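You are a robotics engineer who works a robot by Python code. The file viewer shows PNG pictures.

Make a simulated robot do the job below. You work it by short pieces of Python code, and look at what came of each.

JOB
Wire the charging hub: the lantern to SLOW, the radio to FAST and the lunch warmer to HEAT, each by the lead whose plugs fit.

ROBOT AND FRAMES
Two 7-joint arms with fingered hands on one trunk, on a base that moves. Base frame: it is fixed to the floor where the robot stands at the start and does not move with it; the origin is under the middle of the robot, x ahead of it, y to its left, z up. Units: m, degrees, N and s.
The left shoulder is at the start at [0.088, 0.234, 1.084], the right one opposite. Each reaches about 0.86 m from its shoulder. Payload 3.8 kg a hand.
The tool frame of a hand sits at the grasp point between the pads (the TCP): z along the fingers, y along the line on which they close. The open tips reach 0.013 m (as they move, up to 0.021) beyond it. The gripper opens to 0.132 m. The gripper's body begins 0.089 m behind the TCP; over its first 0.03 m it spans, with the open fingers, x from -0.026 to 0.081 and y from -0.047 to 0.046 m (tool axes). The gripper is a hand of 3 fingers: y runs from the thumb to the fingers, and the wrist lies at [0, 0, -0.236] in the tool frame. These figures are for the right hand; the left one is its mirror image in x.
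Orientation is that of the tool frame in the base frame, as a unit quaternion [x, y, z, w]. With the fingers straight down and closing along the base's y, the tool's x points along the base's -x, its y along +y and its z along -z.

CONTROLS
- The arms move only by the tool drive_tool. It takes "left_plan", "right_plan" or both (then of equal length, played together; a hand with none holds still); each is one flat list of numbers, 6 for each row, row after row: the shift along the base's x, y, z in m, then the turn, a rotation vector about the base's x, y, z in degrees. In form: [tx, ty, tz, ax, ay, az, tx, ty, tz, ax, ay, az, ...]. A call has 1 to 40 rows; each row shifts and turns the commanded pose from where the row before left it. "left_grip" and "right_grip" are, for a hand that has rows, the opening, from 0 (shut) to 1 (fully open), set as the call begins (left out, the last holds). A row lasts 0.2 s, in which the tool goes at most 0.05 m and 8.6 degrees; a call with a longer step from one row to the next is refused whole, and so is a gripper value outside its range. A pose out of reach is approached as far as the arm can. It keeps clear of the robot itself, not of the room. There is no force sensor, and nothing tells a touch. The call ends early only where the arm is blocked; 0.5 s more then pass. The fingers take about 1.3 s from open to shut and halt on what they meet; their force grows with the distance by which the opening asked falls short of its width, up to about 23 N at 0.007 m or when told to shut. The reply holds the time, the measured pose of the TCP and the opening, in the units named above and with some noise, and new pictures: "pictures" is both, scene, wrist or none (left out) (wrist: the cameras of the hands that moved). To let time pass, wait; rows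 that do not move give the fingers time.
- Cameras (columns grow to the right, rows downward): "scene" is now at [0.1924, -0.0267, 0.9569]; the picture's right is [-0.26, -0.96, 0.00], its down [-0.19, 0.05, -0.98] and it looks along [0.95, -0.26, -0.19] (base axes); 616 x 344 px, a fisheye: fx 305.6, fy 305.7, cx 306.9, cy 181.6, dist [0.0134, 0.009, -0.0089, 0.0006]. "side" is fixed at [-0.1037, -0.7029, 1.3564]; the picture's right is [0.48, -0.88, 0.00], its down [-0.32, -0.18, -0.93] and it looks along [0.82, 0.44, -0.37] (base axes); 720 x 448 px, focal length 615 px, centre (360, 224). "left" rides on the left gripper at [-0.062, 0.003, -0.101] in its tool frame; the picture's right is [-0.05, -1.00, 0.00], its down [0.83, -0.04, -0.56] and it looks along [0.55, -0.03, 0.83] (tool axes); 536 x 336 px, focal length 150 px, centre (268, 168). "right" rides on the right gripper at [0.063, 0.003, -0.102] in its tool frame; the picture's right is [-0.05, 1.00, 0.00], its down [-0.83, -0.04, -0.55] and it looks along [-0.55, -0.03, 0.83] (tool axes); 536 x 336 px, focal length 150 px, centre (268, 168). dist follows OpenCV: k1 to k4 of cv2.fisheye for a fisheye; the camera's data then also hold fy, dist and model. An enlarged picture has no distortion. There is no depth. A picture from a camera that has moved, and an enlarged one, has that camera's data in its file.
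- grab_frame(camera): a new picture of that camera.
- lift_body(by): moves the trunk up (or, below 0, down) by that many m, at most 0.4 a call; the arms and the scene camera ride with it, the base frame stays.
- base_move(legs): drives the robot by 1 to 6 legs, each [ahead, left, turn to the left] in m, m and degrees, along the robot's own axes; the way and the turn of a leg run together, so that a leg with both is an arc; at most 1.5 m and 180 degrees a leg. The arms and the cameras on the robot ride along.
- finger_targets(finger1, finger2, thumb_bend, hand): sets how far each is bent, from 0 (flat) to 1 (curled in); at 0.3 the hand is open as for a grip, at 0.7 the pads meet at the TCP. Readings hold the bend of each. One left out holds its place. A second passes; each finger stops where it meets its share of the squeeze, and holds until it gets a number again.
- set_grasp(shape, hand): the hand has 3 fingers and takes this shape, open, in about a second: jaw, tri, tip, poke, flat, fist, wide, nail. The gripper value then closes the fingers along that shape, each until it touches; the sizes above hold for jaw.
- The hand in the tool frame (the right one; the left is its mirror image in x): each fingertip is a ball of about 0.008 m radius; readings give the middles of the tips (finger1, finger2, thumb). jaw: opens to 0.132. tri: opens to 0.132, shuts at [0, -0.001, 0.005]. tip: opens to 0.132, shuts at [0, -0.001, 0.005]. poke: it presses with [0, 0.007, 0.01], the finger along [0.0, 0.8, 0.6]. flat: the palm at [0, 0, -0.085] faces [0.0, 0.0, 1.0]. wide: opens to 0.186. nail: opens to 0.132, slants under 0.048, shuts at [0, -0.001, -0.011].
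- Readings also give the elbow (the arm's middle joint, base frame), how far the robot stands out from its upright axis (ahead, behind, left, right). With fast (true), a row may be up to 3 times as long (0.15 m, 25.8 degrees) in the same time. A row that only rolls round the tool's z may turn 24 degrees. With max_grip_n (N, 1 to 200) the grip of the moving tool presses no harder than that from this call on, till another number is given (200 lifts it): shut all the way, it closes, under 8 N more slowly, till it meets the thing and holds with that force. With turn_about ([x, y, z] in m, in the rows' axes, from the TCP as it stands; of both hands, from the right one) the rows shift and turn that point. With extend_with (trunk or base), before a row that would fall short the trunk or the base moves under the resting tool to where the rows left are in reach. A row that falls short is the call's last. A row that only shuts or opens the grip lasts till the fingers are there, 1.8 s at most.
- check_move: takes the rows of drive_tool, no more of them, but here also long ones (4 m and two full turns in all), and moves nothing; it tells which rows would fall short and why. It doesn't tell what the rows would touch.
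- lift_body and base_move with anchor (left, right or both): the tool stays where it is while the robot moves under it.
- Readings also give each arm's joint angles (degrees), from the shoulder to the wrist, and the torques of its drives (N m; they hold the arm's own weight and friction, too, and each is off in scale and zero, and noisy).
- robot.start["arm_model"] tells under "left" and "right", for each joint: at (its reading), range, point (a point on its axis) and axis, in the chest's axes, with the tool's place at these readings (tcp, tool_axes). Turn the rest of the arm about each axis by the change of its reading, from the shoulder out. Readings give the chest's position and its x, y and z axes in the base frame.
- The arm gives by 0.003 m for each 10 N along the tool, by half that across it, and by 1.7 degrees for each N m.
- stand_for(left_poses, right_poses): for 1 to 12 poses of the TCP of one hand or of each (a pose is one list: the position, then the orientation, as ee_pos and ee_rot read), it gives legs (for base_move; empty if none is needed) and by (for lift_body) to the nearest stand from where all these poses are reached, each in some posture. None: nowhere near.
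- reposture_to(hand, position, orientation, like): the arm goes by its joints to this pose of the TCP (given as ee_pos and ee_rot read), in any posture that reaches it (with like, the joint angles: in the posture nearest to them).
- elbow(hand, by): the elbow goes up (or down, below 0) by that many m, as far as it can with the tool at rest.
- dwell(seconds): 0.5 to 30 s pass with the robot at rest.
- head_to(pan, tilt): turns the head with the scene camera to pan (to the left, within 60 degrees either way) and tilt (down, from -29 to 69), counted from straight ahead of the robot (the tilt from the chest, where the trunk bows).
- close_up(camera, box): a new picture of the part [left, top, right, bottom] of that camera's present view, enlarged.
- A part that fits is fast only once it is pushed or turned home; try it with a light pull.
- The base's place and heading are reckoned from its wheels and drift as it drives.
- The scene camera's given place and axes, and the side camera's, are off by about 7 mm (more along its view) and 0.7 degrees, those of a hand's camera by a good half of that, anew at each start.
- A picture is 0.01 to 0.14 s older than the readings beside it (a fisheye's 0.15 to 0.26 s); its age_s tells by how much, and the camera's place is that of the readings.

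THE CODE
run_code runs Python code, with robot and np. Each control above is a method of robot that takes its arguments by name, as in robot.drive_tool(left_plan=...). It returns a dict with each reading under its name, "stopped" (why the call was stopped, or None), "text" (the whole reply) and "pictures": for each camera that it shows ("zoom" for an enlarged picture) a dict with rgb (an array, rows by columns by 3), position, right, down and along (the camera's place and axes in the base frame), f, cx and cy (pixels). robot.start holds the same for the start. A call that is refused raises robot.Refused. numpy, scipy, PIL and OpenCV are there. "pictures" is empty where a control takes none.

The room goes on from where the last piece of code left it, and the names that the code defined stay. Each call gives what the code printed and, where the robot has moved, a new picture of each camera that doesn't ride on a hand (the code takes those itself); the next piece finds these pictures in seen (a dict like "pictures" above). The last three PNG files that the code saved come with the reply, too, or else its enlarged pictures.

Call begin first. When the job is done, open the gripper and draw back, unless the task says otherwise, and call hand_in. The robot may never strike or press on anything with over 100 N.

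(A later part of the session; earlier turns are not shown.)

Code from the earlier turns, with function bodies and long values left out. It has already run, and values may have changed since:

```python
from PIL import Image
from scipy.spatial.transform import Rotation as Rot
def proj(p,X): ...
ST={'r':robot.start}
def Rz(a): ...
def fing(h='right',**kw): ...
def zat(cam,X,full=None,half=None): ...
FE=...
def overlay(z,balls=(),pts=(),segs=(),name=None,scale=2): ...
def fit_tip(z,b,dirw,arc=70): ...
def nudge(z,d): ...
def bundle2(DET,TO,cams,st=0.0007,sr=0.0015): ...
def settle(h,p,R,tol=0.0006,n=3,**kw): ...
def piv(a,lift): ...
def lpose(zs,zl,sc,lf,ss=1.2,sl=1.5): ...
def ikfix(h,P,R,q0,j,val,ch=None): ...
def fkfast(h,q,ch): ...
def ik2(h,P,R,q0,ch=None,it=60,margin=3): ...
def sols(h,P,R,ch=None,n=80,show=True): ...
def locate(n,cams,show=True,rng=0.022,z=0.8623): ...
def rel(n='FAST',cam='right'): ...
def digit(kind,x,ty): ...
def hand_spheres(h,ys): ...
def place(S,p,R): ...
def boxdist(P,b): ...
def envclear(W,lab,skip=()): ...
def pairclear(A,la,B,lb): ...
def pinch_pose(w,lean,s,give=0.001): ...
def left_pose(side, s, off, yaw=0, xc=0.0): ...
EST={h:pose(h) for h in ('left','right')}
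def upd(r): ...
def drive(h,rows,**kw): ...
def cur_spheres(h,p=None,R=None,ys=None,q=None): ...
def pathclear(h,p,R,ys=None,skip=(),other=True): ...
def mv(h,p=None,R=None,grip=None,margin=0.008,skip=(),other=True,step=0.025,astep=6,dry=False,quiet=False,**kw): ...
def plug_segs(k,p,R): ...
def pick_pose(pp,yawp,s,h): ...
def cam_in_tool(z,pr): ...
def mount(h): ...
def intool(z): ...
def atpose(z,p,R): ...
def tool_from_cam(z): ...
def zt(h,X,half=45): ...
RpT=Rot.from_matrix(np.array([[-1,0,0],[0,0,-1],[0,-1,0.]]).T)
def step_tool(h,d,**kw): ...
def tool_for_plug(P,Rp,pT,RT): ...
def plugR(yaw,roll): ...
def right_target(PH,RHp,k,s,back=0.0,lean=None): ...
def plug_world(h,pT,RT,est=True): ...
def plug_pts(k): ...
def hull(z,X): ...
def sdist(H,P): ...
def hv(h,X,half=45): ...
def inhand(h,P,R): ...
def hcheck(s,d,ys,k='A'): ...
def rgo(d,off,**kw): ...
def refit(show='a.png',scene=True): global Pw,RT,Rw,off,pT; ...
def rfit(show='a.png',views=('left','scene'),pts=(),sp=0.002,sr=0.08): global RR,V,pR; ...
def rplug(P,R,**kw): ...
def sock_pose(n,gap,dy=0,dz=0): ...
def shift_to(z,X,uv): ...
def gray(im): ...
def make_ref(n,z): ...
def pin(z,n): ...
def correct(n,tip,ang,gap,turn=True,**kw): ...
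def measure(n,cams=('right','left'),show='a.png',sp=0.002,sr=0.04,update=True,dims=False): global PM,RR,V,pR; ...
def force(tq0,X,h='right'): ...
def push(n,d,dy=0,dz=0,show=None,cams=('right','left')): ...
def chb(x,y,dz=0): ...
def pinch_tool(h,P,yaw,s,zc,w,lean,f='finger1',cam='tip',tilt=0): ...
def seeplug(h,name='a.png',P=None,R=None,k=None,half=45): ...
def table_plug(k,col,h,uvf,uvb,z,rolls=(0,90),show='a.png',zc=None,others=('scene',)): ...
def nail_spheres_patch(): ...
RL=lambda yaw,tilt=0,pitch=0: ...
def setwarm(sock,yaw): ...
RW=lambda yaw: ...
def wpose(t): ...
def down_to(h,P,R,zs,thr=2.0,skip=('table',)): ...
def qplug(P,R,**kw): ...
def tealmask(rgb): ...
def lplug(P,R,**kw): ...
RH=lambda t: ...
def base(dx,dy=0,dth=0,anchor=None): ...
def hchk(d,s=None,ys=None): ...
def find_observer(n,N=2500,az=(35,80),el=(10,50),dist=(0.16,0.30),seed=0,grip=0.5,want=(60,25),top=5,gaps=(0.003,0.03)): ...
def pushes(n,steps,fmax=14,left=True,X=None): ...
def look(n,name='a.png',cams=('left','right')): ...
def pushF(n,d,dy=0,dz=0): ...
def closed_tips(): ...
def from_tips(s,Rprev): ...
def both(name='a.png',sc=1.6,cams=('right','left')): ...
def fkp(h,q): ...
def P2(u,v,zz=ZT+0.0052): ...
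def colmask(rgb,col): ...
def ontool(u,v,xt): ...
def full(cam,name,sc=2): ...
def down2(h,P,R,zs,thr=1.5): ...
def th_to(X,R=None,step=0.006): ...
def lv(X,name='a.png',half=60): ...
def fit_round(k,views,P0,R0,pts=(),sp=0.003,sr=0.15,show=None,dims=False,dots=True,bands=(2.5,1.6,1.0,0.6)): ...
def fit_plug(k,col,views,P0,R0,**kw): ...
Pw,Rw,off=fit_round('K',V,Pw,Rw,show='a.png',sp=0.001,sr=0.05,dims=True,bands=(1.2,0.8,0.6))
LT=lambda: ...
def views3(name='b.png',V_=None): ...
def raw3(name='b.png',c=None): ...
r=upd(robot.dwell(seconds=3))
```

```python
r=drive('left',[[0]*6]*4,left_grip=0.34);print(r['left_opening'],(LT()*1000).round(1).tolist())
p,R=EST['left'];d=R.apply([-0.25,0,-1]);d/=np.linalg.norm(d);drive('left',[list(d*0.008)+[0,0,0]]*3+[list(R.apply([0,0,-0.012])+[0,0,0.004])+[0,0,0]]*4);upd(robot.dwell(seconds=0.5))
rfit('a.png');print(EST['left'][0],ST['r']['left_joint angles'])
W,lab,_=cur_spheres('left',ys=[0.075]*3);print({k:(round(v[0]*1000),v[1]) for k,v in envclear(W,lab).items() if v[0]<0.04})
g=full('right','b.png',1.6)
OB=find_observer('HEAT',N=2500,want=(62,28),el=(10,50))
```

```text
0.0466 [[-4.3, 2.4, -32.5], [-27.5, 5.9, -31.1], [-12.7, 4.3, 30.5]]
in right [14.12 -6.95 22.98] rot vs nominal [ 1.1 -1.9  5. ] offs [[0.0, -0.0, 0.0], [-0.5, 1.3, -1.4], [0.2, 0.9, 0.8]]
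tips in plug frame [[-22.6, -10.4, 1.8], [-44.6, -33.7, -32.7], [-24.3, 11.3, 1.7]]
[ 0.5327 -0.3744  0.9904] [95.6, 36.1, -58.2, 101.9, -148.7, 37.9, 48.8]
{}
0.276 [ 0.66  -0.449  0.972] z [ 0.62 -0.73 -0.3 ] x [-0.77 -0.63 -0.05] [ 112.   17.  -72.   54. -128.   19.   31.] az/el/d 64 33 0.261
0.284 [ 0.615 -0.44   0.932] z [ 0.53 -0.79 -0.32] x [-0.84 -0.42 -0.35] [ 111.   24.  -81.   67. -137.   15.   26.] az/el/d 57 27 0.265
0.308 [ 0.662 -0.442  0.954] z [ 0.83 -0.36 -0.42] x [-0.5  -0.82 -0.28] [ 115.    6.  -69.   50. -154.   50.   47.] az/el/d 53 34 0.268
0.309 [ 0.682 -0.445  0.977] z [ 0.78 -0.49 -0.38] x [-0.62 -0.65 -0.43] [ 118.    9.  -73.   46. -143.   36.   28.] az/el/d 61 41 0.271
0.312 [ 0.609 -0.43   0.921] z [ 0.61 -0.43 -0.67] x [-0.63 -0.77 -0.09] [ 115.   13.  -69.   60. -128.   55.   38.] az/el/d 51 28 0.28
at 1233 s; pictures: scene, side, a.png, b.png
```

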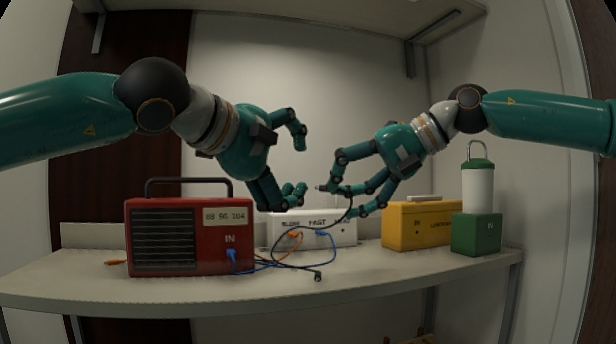

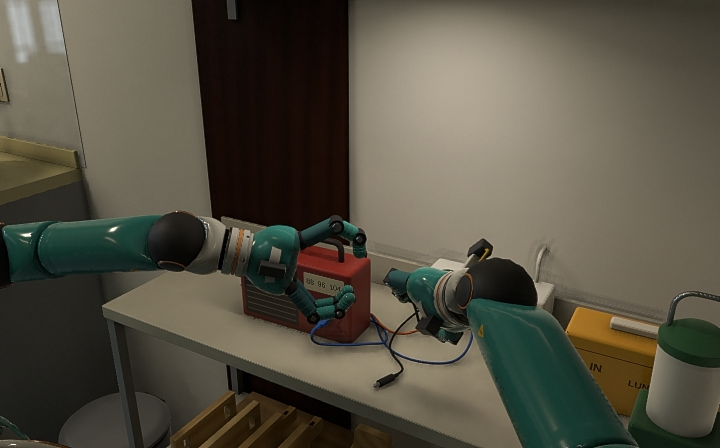

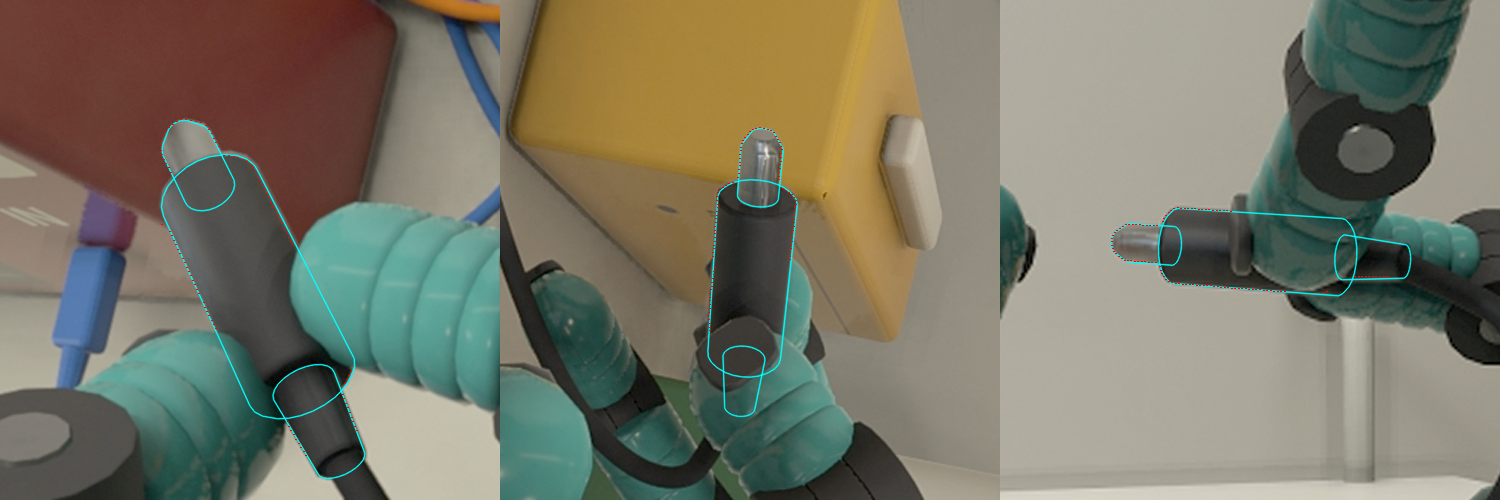

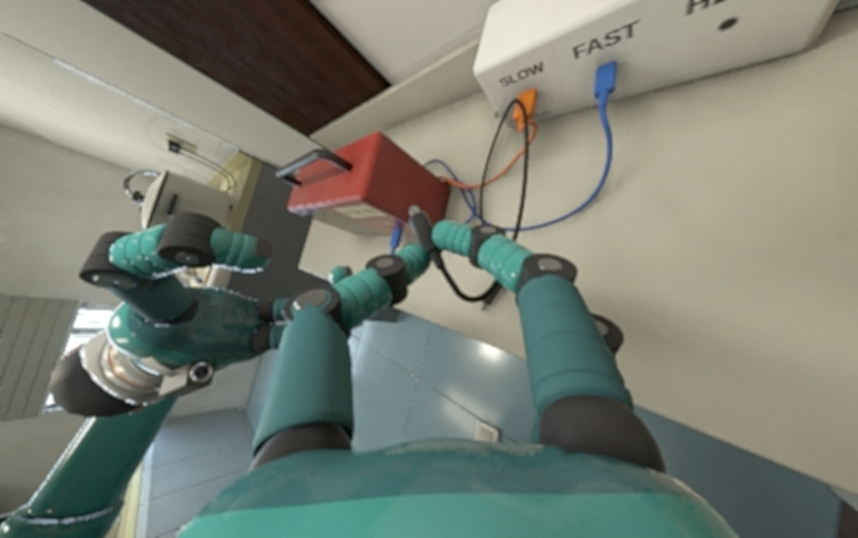

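```python
fing(finger2=0.61)
rplug([0.62,-0.50,0.94],plugR(12,5),step=0.02,astep=5)
rplug(*sock_pose('HEAT',0.045,0,0.03),step=0.02,astep=5)
r=upd(robot.set_grasp(shape='jaw',hand='left'));r=drive('left',[[0]*6]*3,left_grip=0.5,max_grip_n=12)
mv('left',[0.60,-0.42,0.99],quiet=True);mv('left',*OB[0][1:3],grip=0.5)
rplug(*sock_pose('HEAT',0.018,0,0.002),step=0.012,astep=5,margin=0.003);upd(robot.dwell(seconds=0.5))
rfit('a.png',views=('left',));both('b.png',1.5);print(ST['r']['right_elbow'])
```

```text
right bend [0.7, 0.6, 0.67] tips [[11.3, 8.8, 3.8], [-11.9, 23.3, 5.4], [-0.5, -9.3, 0.6]]
right [ 0.5926 -0.5032  0.9398] err [ 0.3 -0.6  0.8] [-0.  -0.1 -0. ] open 0.0067 q [60, 80, -25, 114, -134, 53, -9] {}
right [ 0.6533 -0.5308  0.8889] err [ 0.6 -1.5 -1.3] [0.  0.1 0.3] open 0.0066 q [66, 66, -32, 101, -153, 63, -4] {}
left [ 0.6602 -0.4478  0.9698] err [ 0.3  1.  -1.7] [ 0.1  0.2 -0.1] open 0.0657 q [112, 17, -71, 54, -127, 20, 29] {'rhandle': (24, 'cam', 0.4), 'other': (22, 'f2/th', 1.0)}
right [ 0.679  -0.5302  0.8621] err [-0.7  0.1 -0.1] [0.  0.1 0.3] open 0.0066 q [68, 62, -35, 93, -155, 58, -6] {'table': (12, 'f2', 1.0), 'fplug': (21, 'th', 1.0), 'other': (22, 'th/f2', 0.33)}
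in right [12.95 -7.25 23.3 ] rot vs nominal [ 1.  -0.8  7.2] offs [[-0.0, -0.0, 0.0], [0.4, 1.4, -1.5]]
tips in plug frame [[-23.0, -10.4, 2.3], [-35.6, -10.5, -22.5], [-23.8, 11.4, 2.2]]
[0.2292, -0.6651, 0.9607]
at 1244 s; pictures: scene, side, a.png, b.png
```

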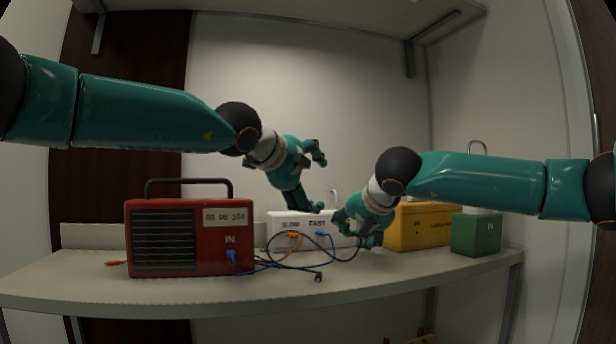

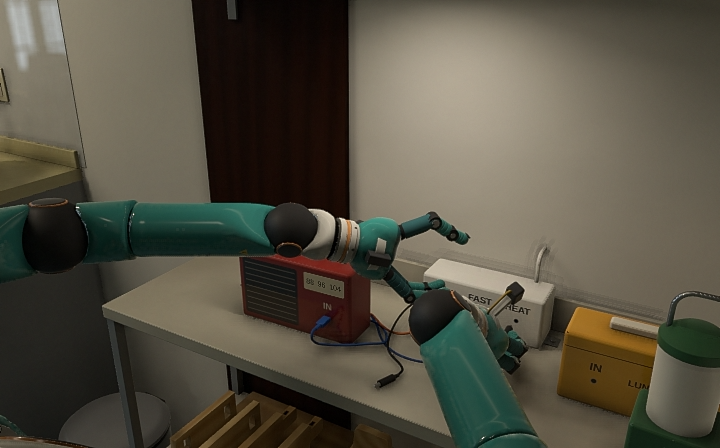

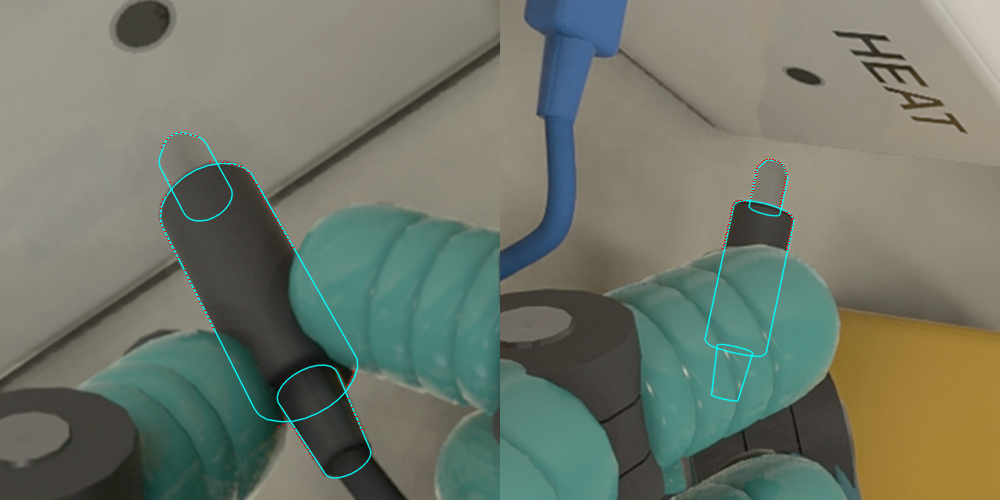

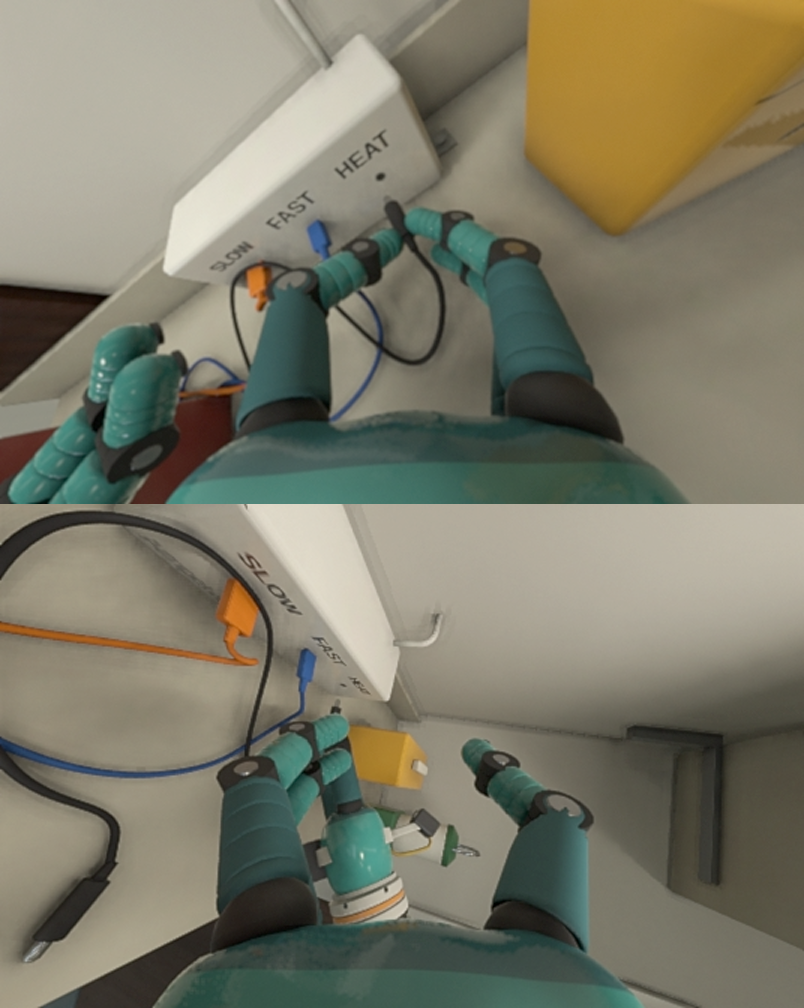

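```python
z=hv('right',FE['HEAT'][0]+[0,0,0.012],45);make_ref('HEAT',z)
tip,ang=measure('HEAT',show=None);ang[0]=0
correct('HEAT',tip,ang,0.002);upd(robot.dwell(seconds=0.5))
tip,ang=measure('HEAT')
```

```text
ref HEAT 0.99 [-0.2  1.  -0. ]
   right pin 0.99 [-0.2  1.  -0. ]   left pin 0.98 [ 0.7  1.7 -2.5]
tip (in, left, up) mm [-18.22   2.38   0.34] roll,pitch,yaw [0.  1.2 2.3] | in hand [12.7 -7.3 23.8] turned [-0.   0.1  0. ] | tq [14.6, 9.07, 6.17, 2.63, -0.51, -0.42, 0.08]
   right pin 0.97 [0.7 0.3 0.9]   left pin 0.98 [ 0.7  1.7 -2.6]
tip (in, left, up) mm [-0.65 -0.34  1.03] roll,pitch,yaw [-0.1 -0.6  0. ] | in hand [12.6 -7.4 24.3] turned [-0.  -0.6  0. ] | tq [15.19, 9.24, 6.05, 2.81, -0.53, -0.42, 0.06]
at 1246 s; pictures: scene, side, a.png
```

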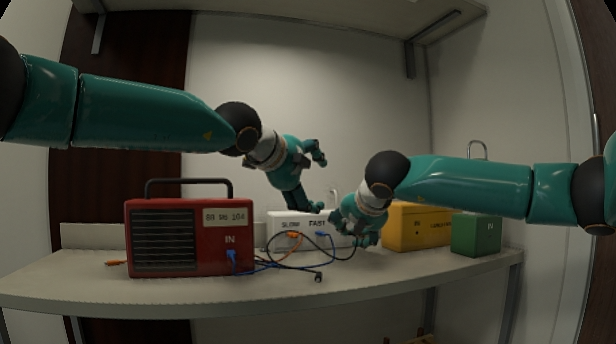

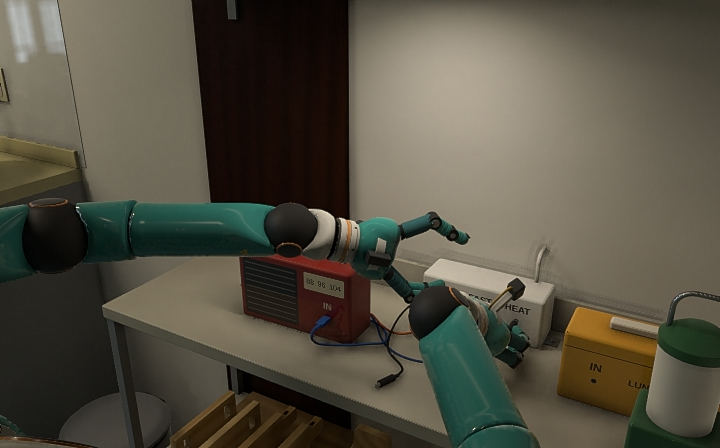

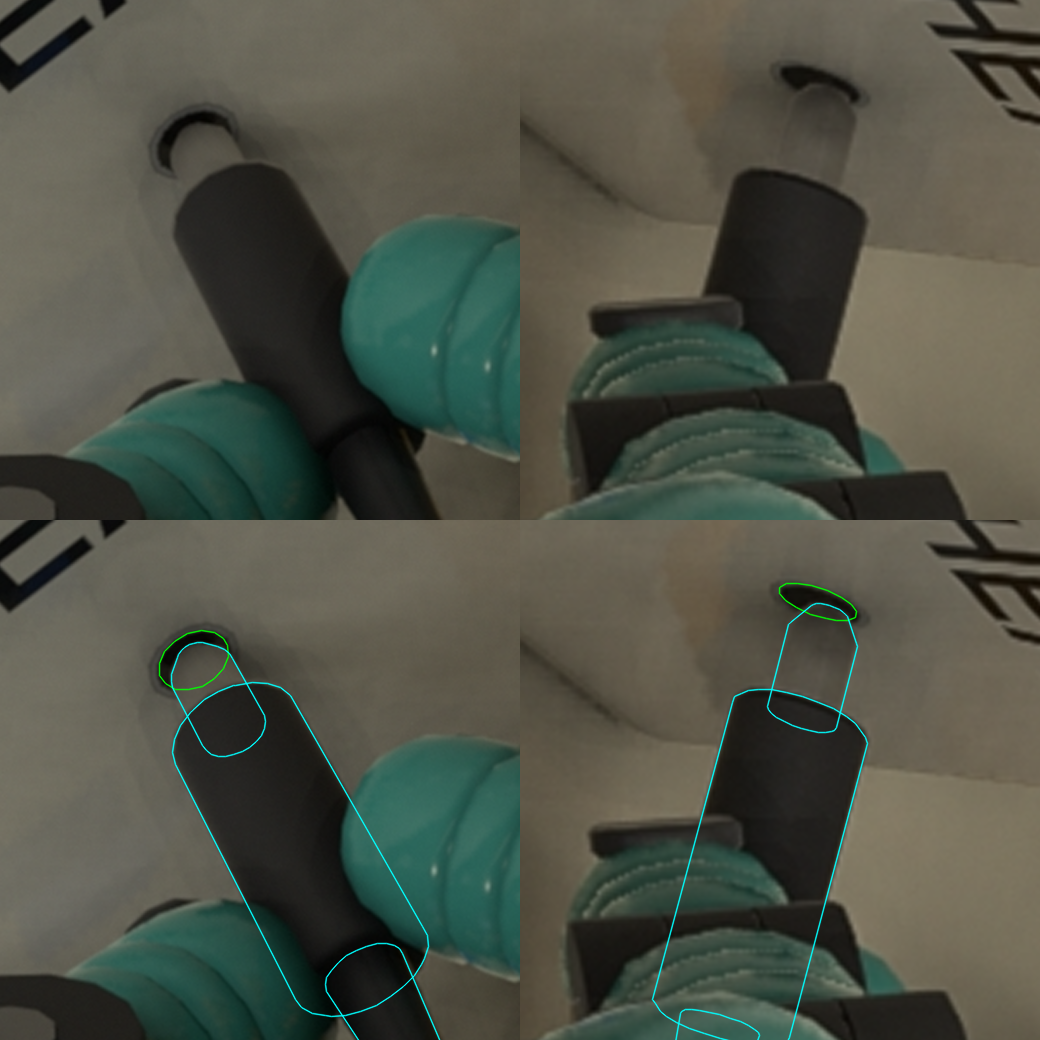

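```python
TQ0=np.array(ST['r']['right_joint torques'])
tip,ang=pushes('HEAT',[(0.0005,0.0003,-0.0008),(0.002,0.0001,0),(0.002,0.0,0)],fmax=7,left=False)
```

```text
right pin 0.97 [0.5 0.7 0.7]   left pin 0.97 [ 0.8  1.8 -2.6]
tip (in, left, up) mm [-0.35  0.58 -0.01] roll,pitch,yaw [-0.1 -0.7  0. ] | in hand [12.6 -7.4 24.3] turned [-0.  -0.1 -0. ] | tq [15.6, 8.77, 6.02, 2.73, -0.53, -0.42, 0.06]
   force by hand (in,left,up) N [ 0.3 -0.  -0.1] tips [[11.3, 8.8, 3.8], [-0.5, -9.3, 0.6]]
   right pin 0.98 [0.1 0.  0.2]   left pin 0.98 [ 0.6  1.6 -2.5]
tip (in, left, up) mm [ 0.78 -0.03  0.31] roll,pitch,yaw [-0.1 -0.8  0.6] | in hand [12.6 -7.4 23.5] turned [-0.  -0.1  0.6] | tq [15.66, 8.87, 6.14, 2.5, -0.63, -0.53, 0.06]
   force by hand (in,left,up) N [ 2.  -0.1 -0.3] tips [[11.3, 8.8, 3.8], [-0.5, -9.3, 0.6]]
   right pin 0.98 [0.1 0.9 0.2]   left pin 0.97 [ 0.5  1.5 -2.4]
tip (in, left, up) mm [2.16 0.03 0.13] roll,pitch,yaw [-0.2  0.9 -0.4] | in hand [12.5 -6.6 23.1] turned [ 0.   1.7 -1. ] | tq [16.38, 8.56, 6.28, 2.62, -0.69, -0.81, 0.06]
   force by hand (in,left,up) N [ 3.6  0.4 -0.3] tips [[11.3, 8.8, 3.8], [-0.1, -8.0, 1.9]]
at 1249 s; pictures: scene, side, b.png, a.png
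```

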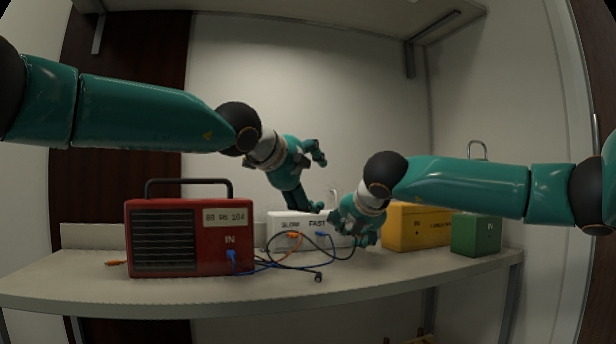

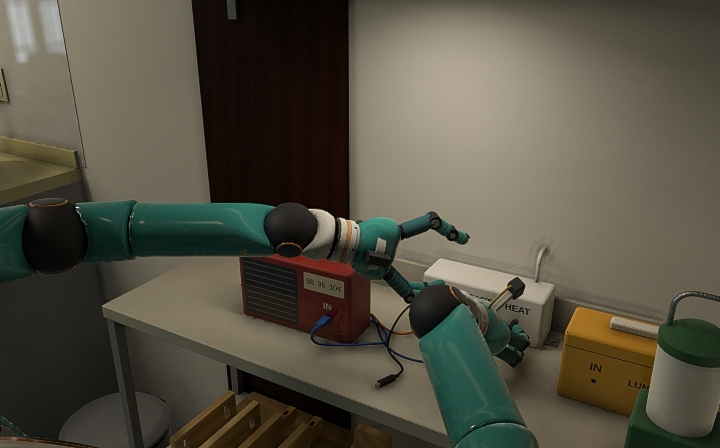

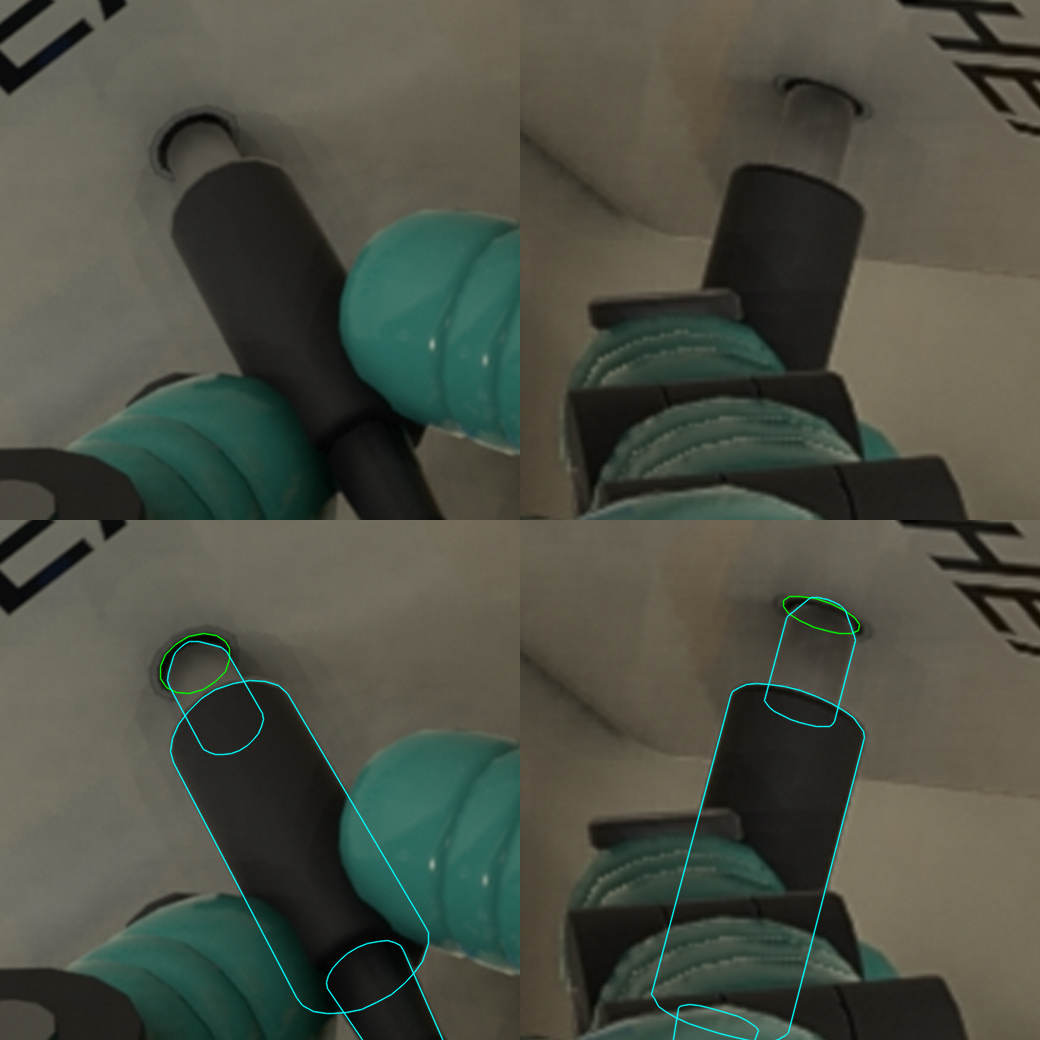

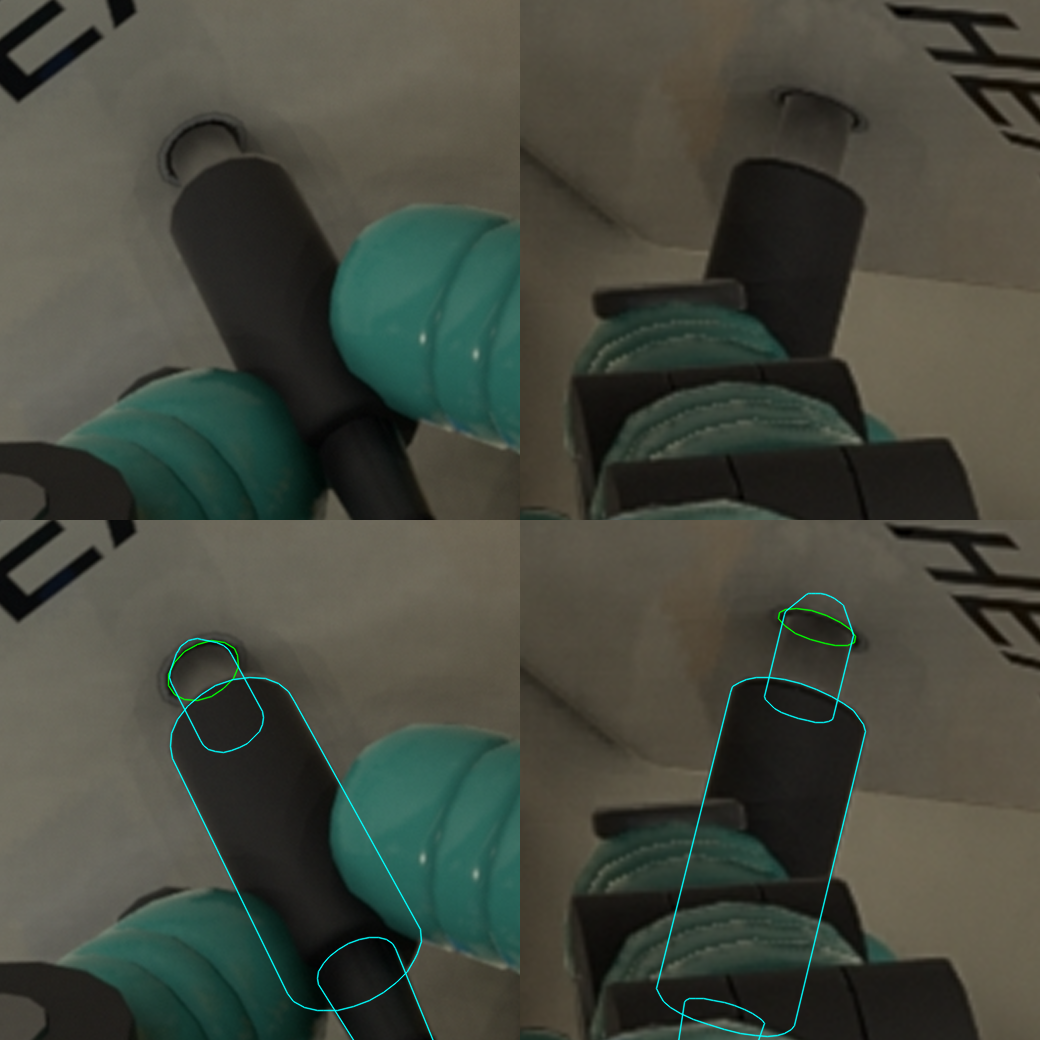

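```python
def autopush(n,N,d=0.002,fmax=13,home=8.6,gain=0.0003,show=True):
    global tip,ang
    for i in range(N):
        dy=float(np.clip(ang[2]*gain,-0.0008,0.0008));dz=float(np.clip(-ang[1]*gain,-0.0008,0.0008))
        tip,ang=push(n,d,dy,dz,show='a.png' if show else None);F=Rz(FE[n][1]).inv().apply(force(TQ0,FE[n][0]))
        if F[0]>fmax or tip[0]*1000>home or max(abs(ang[1]),abs(ang[2]))>6: break
autopush('HEAT',5,fmax=11.5)
```

```text
right pin 0.98 [-0.1  0.2 -0. ]   left pin 0.97 [ 0.4  1.5 -2.3]
tip (in, left, up) mm [3.12 0.01 0.02] roll,pitch,yaw [-0.2 -0.2  0.7] | in hand [12.5 -7.1 23.1] turned [-0.  -1.1  1.1] | tq [16.27, 8.99, 6.36, 2.42, -0.78, -0.88, 0.05]
   force by hand (in,left,up) N [ 4.9  0.2 -0.4] tips [[11.3, 8.8, 3.8], [0.1, -7.9, 0.1]]
   right pin 0.98 [-0.1 -0.1 -0.2]   left pin 0.97 [ 0.3  1.4 -2.2]
tip (in, left, up) mm [3.92 0.03 0.08] roll,pitch,yaw [-0.2  0.3  1.2] | in hand [12.2 -6.8 22.5] turned [-0.   0.4  0.5] | tq [17.28, 8.53, 6.53, 2.34, -0.86, -1.12, 0.06]
   force by hand (in,left,up) N [ 6.9  0.5 -0.5] tips [[11.3, 8.8, 3.8], [0.1, -7.9, 0.1]]
   right pin 0.98 [ 0.1 -0.   0.2]   left pin 0.97 [ 0.1  1.2 -2.1]
tip (in, left, up) mm [4.86 0.02 0.13] roll,pitch,yaw [-0.2  0.6  1.7] | in hand [11.8 -6.1 22.3] turned [-0.   0.3  0.5] | tq [17.95, 8.13, 6.69, 2.29, -0.95, -1.46, 0.04]
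   force by hand (in,left,up) N [ 9.6  1.  -0.7] tips [[12.0, 9.3, 5.0], [-0.3, -6.7, -0.2]]
   right pin 0.97 [-0.5  0.1 -0.6]   left pin 0.96 [ 0.1  1.2 -2.1]
tip (in, left, up) mm [5.18 0.07 0.13] roll,pitch,yaw [-0.2  0.2  2.1] | in hand [11.8 -5.9 21.7] turned [-0.  -0.4  0.5] | tq [18.14, 8.09, 6.69, 2.26, -0.99, -1.54, 0.03]
   force by hand (in,left,up) N [10.4  1.1 -0.8] tips [[12.0, 9.3, 5.0], [-0.3, -6.7, -0.2]]
   right pin 0.98 [-0.1  0.3 -0. ]   left pin 0.97 [ 0.2  1.3 -2.2]
tip (in, left, up) mm [8.14 0.04 0.42] roll,pitch,yaw [-0.2 -1.7  0.6] | in hand [12.2 -5.7 22.4] turned [-0.  -1.9 -1.5] | tq [17.71, 7.76, 6.35, 2.58, -0.77, -1.39, 0.02]
   force by hand (in,left,up) N [ 8.3  1.4 -0.9] tips [[12.0, 9.3, 5.0], [-0.3, -6.7, -0.2]]
at 1255 s; pictures: scene, side, a.png
```

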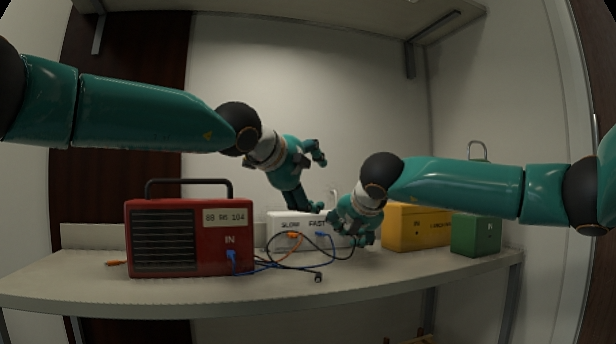

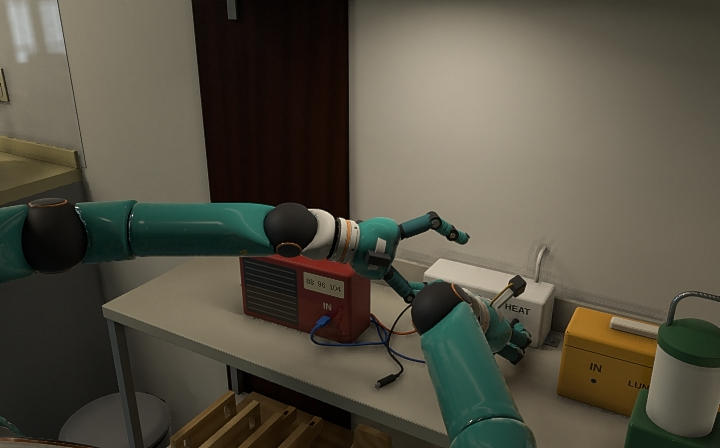

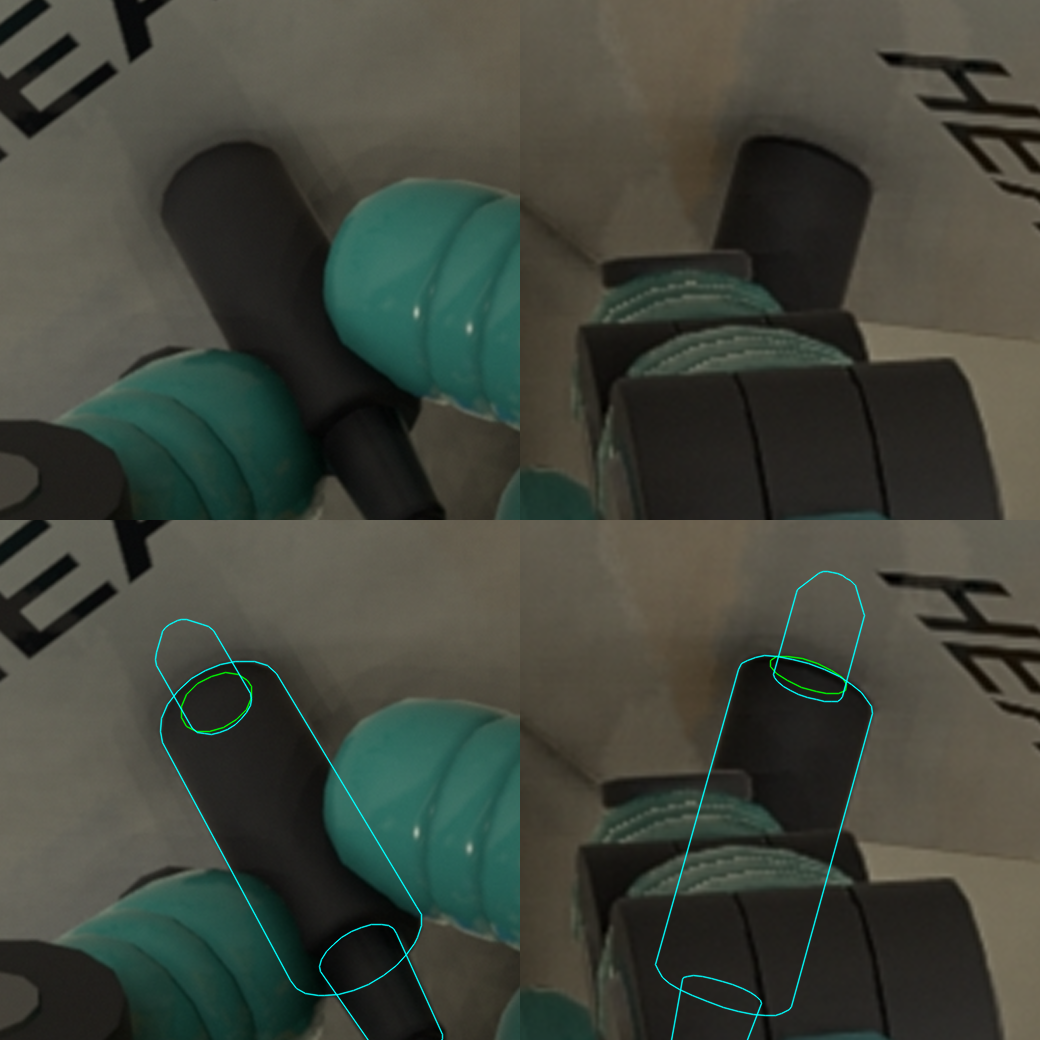

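```python
autopush('HEAT',3,d=0.0018,fmax=11.5,home=20)
for i in range(8):
    F=pushF('HEAT',-0.002,-0.0003 if i<5 else 0,0)
    if F[0]<-2.8: break
tip,ang=measure('HEAT',show='b.png')
```

```text
right pin 0.97 [-0.1  0.1 -0.1]   left pin 0.96 [ 0.1  1.2 -2.1]
tip (in, left, up) mm [9.24 0.02 0.5 ] roll,pitch,yaw [-0.2 -1.1  0.5] | in hand [12.  -5.4 22.3] turned [-0.   0.6 -0.1] | tq [18.01, 7.95, 6.46, 2.5, -0.86, -1.51, 0.02]
   force by hand (in,left,up) N [ 9.5  1.4 -0.8] tips [[12.0, 9.3, 5.0], [-0.3, -6.7, -0.2]]
   right pin 0.97 [-0.4  0.1 -0.5]   left pin 0.95 [ 0.   1.1 -2. ]
tip (in, left, up) mm [9.28 0.02 0.42] roll,pitch,yaw [-0.2 -0.8  0.3] | in hand [11.9 -5.1 21.6] turned [-0.   0.3 -0.1] | tq [18.15, 7.77, 6.39, 2.14, -0.88, -1.57, 0.01]
   force by hand (in,left,up) N [11.3  1.3 -1.6] tips [[12.0, 9.3, 5.0], [0.0, -6.9, -0.5]]
   right pin 0.93 [1.6 0.2 1.7]   left pin 0.96 [ 0.3  1.3 -2.2]
tip (in, left, up) mm [13.12  0.09  0.68] roll,pitch,yaw [-0.2 -1.4  0.5] | in hand [10.4 -4.1 22.9] turned [-0.  -0.6  0.2] | tq [16.73, 6.65, 5.27, 2.35, -0.31, -1.2, -0.01]
   force by hand (in,left,up) N [ 8.1  2.  -3.2] tips [[12.0, 9.4, 3.6], [-0.6, -6.1, -1.2]]
d -0.002 F [ 3.7  2.2 -1.9] left [ 5.4 -9.  -1.3] tips [[12.0, 9.4, 3.6], [-0.6, -6.1, -1.2]]
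d -0.002 F [ 0.3  1.7 -2.7] left [ 4.5 -8.3 -1.1] tips [[11.9, 9.1, 4.8], [-0.1, -6.9, -0.1]]
d -0.002 F [-1.8  1.5 -2.4] left [ 4.4 -7.8 -1. ] tips [[12.2, 7.9, 3.6], [0.7, -8.4, 0.2]]
d -0.002 F [-3.8  2.2 -2. ] left [ 6.4 -9.9 -1.6] tips [[11.3, 7.7, 4.3], [-0.8, -8.1, 0.6]]
   right pin 0.92 [1.  0.1 1.1]   left pin 0.96 [ 0.8  1.8 -2.6]
tip (in, left, up) mm [ 8.65 -0.07  0.2 ] roll,pitch,yaw [-0.2 -3.8 -1.8] | in hand [ 9.8 -5.1 24. ] turned [-0.  -2.2 -2.4] | tq [13.95, 6.72, 4.36, 3.74, 0.31, -0.24, 0.06]
at 1263 s; pictures: scene, side, a.png, b.png
```

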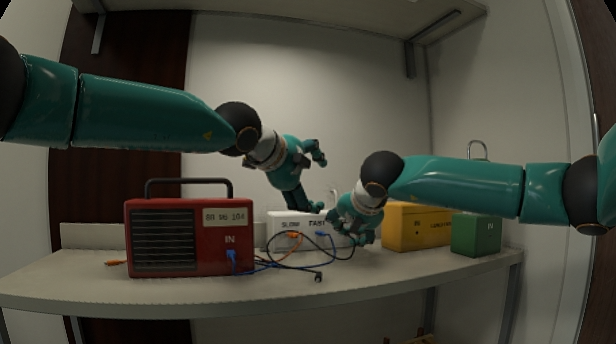

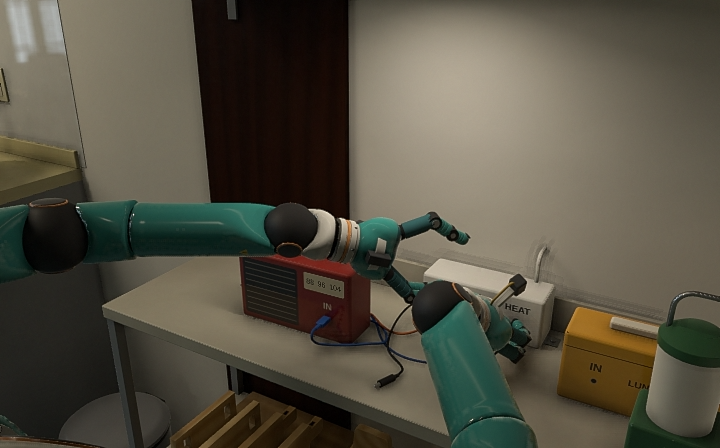

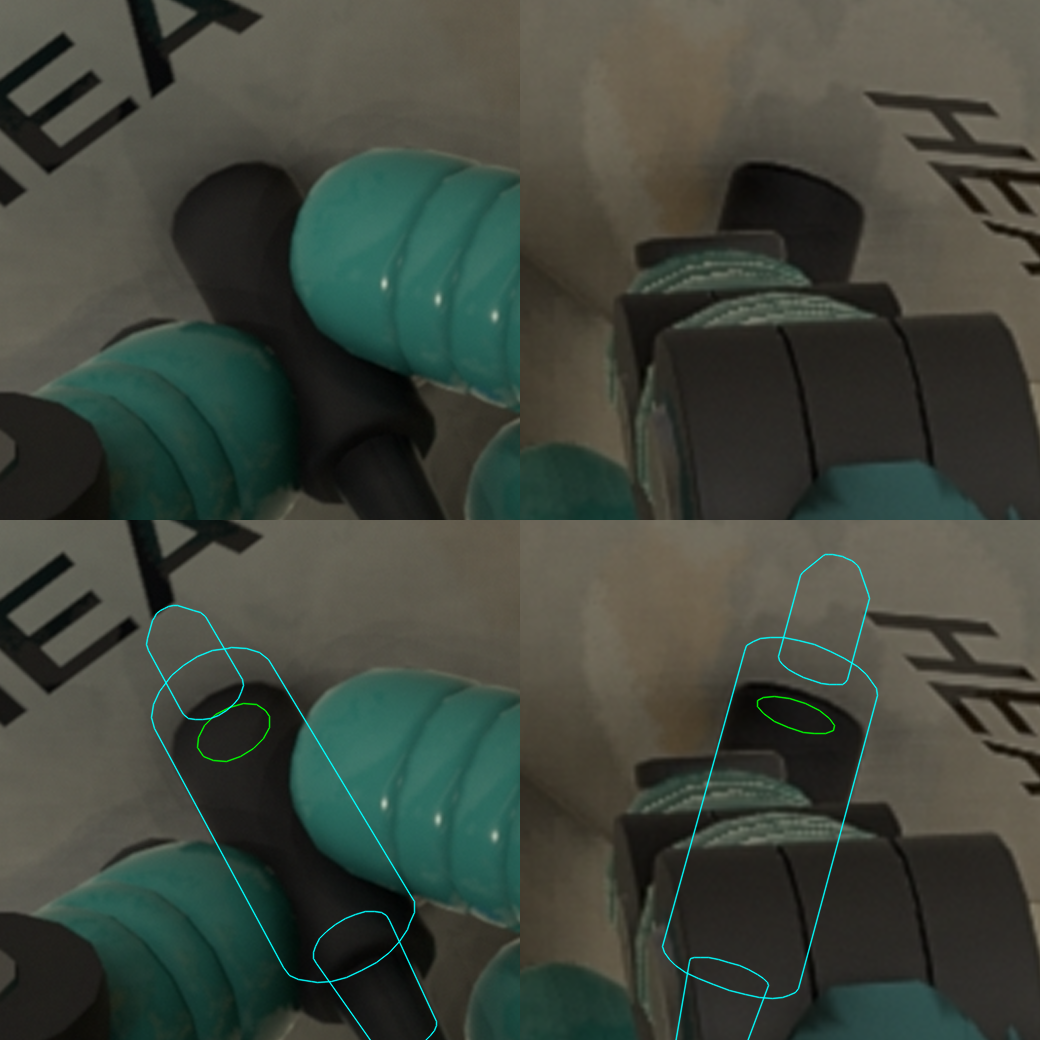

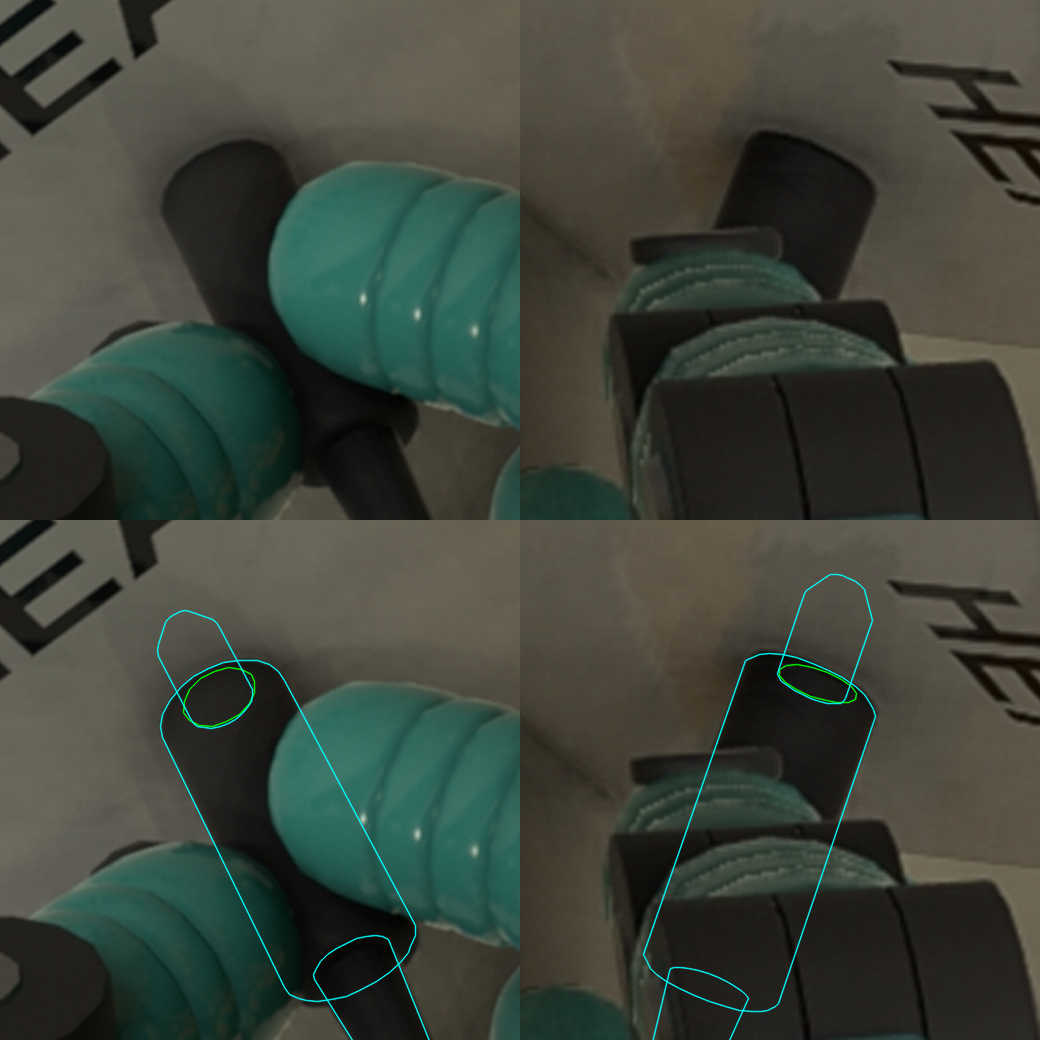

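```python
for d,dy,dz in ((0.002,-0.0004,0.0008),(0.002,-0.0002,0.0006),(0.002,0,0.0003)): F=pushF('HEAT',d,dy,dz)
tip,ang=measure('HEAT',show=None)
F=pushF('HEAT',-0.002)
fing(finger1=0.585,thumb_bend=0.68)
Rs=Rz(FE['HEAT'][1]);drive('right',[list(Rs.apply([-0.003,0.0005,0.0005]))+[0,0,0]]*2)
fing(finger2=0.56,thumb_bend=0.64);print(force(TQ0,FE['HEAT'][0]).round(1))
look('HEAT','a.png');both('b.png',1.5)
```

```text
d 0.002 F [ 1.7  2.3 -1.4] left [ 5.3 -8.7 -1.2] tips [[11.3, 7.7, 4.3], [0.2, -7.9, 0.3]]
d 0.002 F [ 3.9  2.1 -1.5] left [ 5.5 -8.7 -1.4] tips [[11.3, 7.7, 4.3], [0.5, -7.0, 0.1]]
d 0.002 F [ 4.2  2.1 -2.4] left [ 5.8 -9.6 -1.7] tips [[11.3, 7.7, 4.3], [-0.5, -6.0, -1.6]]
   right pin 0.96 [1.  0.3 1.1]   left pin 0.96 [ 0.4  1.4 -2.2]
tip (in, left, up) mm [12.98 -0.14  0.85] roll,pitch,yaw [-0.2 -4.8 -0.2] | in hand [ 9.4 -4.4 23.5] turned [-0.  -1.1  1.7] | tq [16.2, 6.53, 5.01, 2.93, -0.19, -0.93, 0.06]
d -0.002 F [-0.1  2.1 -2.6] left [ 5.3 -9.1 -1.4] tips [[11.3, 7.7, 4.3], [0.2, -5.1, -1.9]]
right bend [0.58, 0.61, 0.68] tips [[11.7, 28.1, 5.3], [-12.3, 23.3, 5.7], [-0.2, -12.0, 4.2]]
right bend [0.58, 0.56, 0.64] tips [[11.7, 28.1, 5.3], [-11.6, 30.5, 5.9], [0.0, -19.3, 4.8]]
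[ 0.2  0.  -0.2]
at 1271 s; pictures: scene, side, a.png, b.png
```

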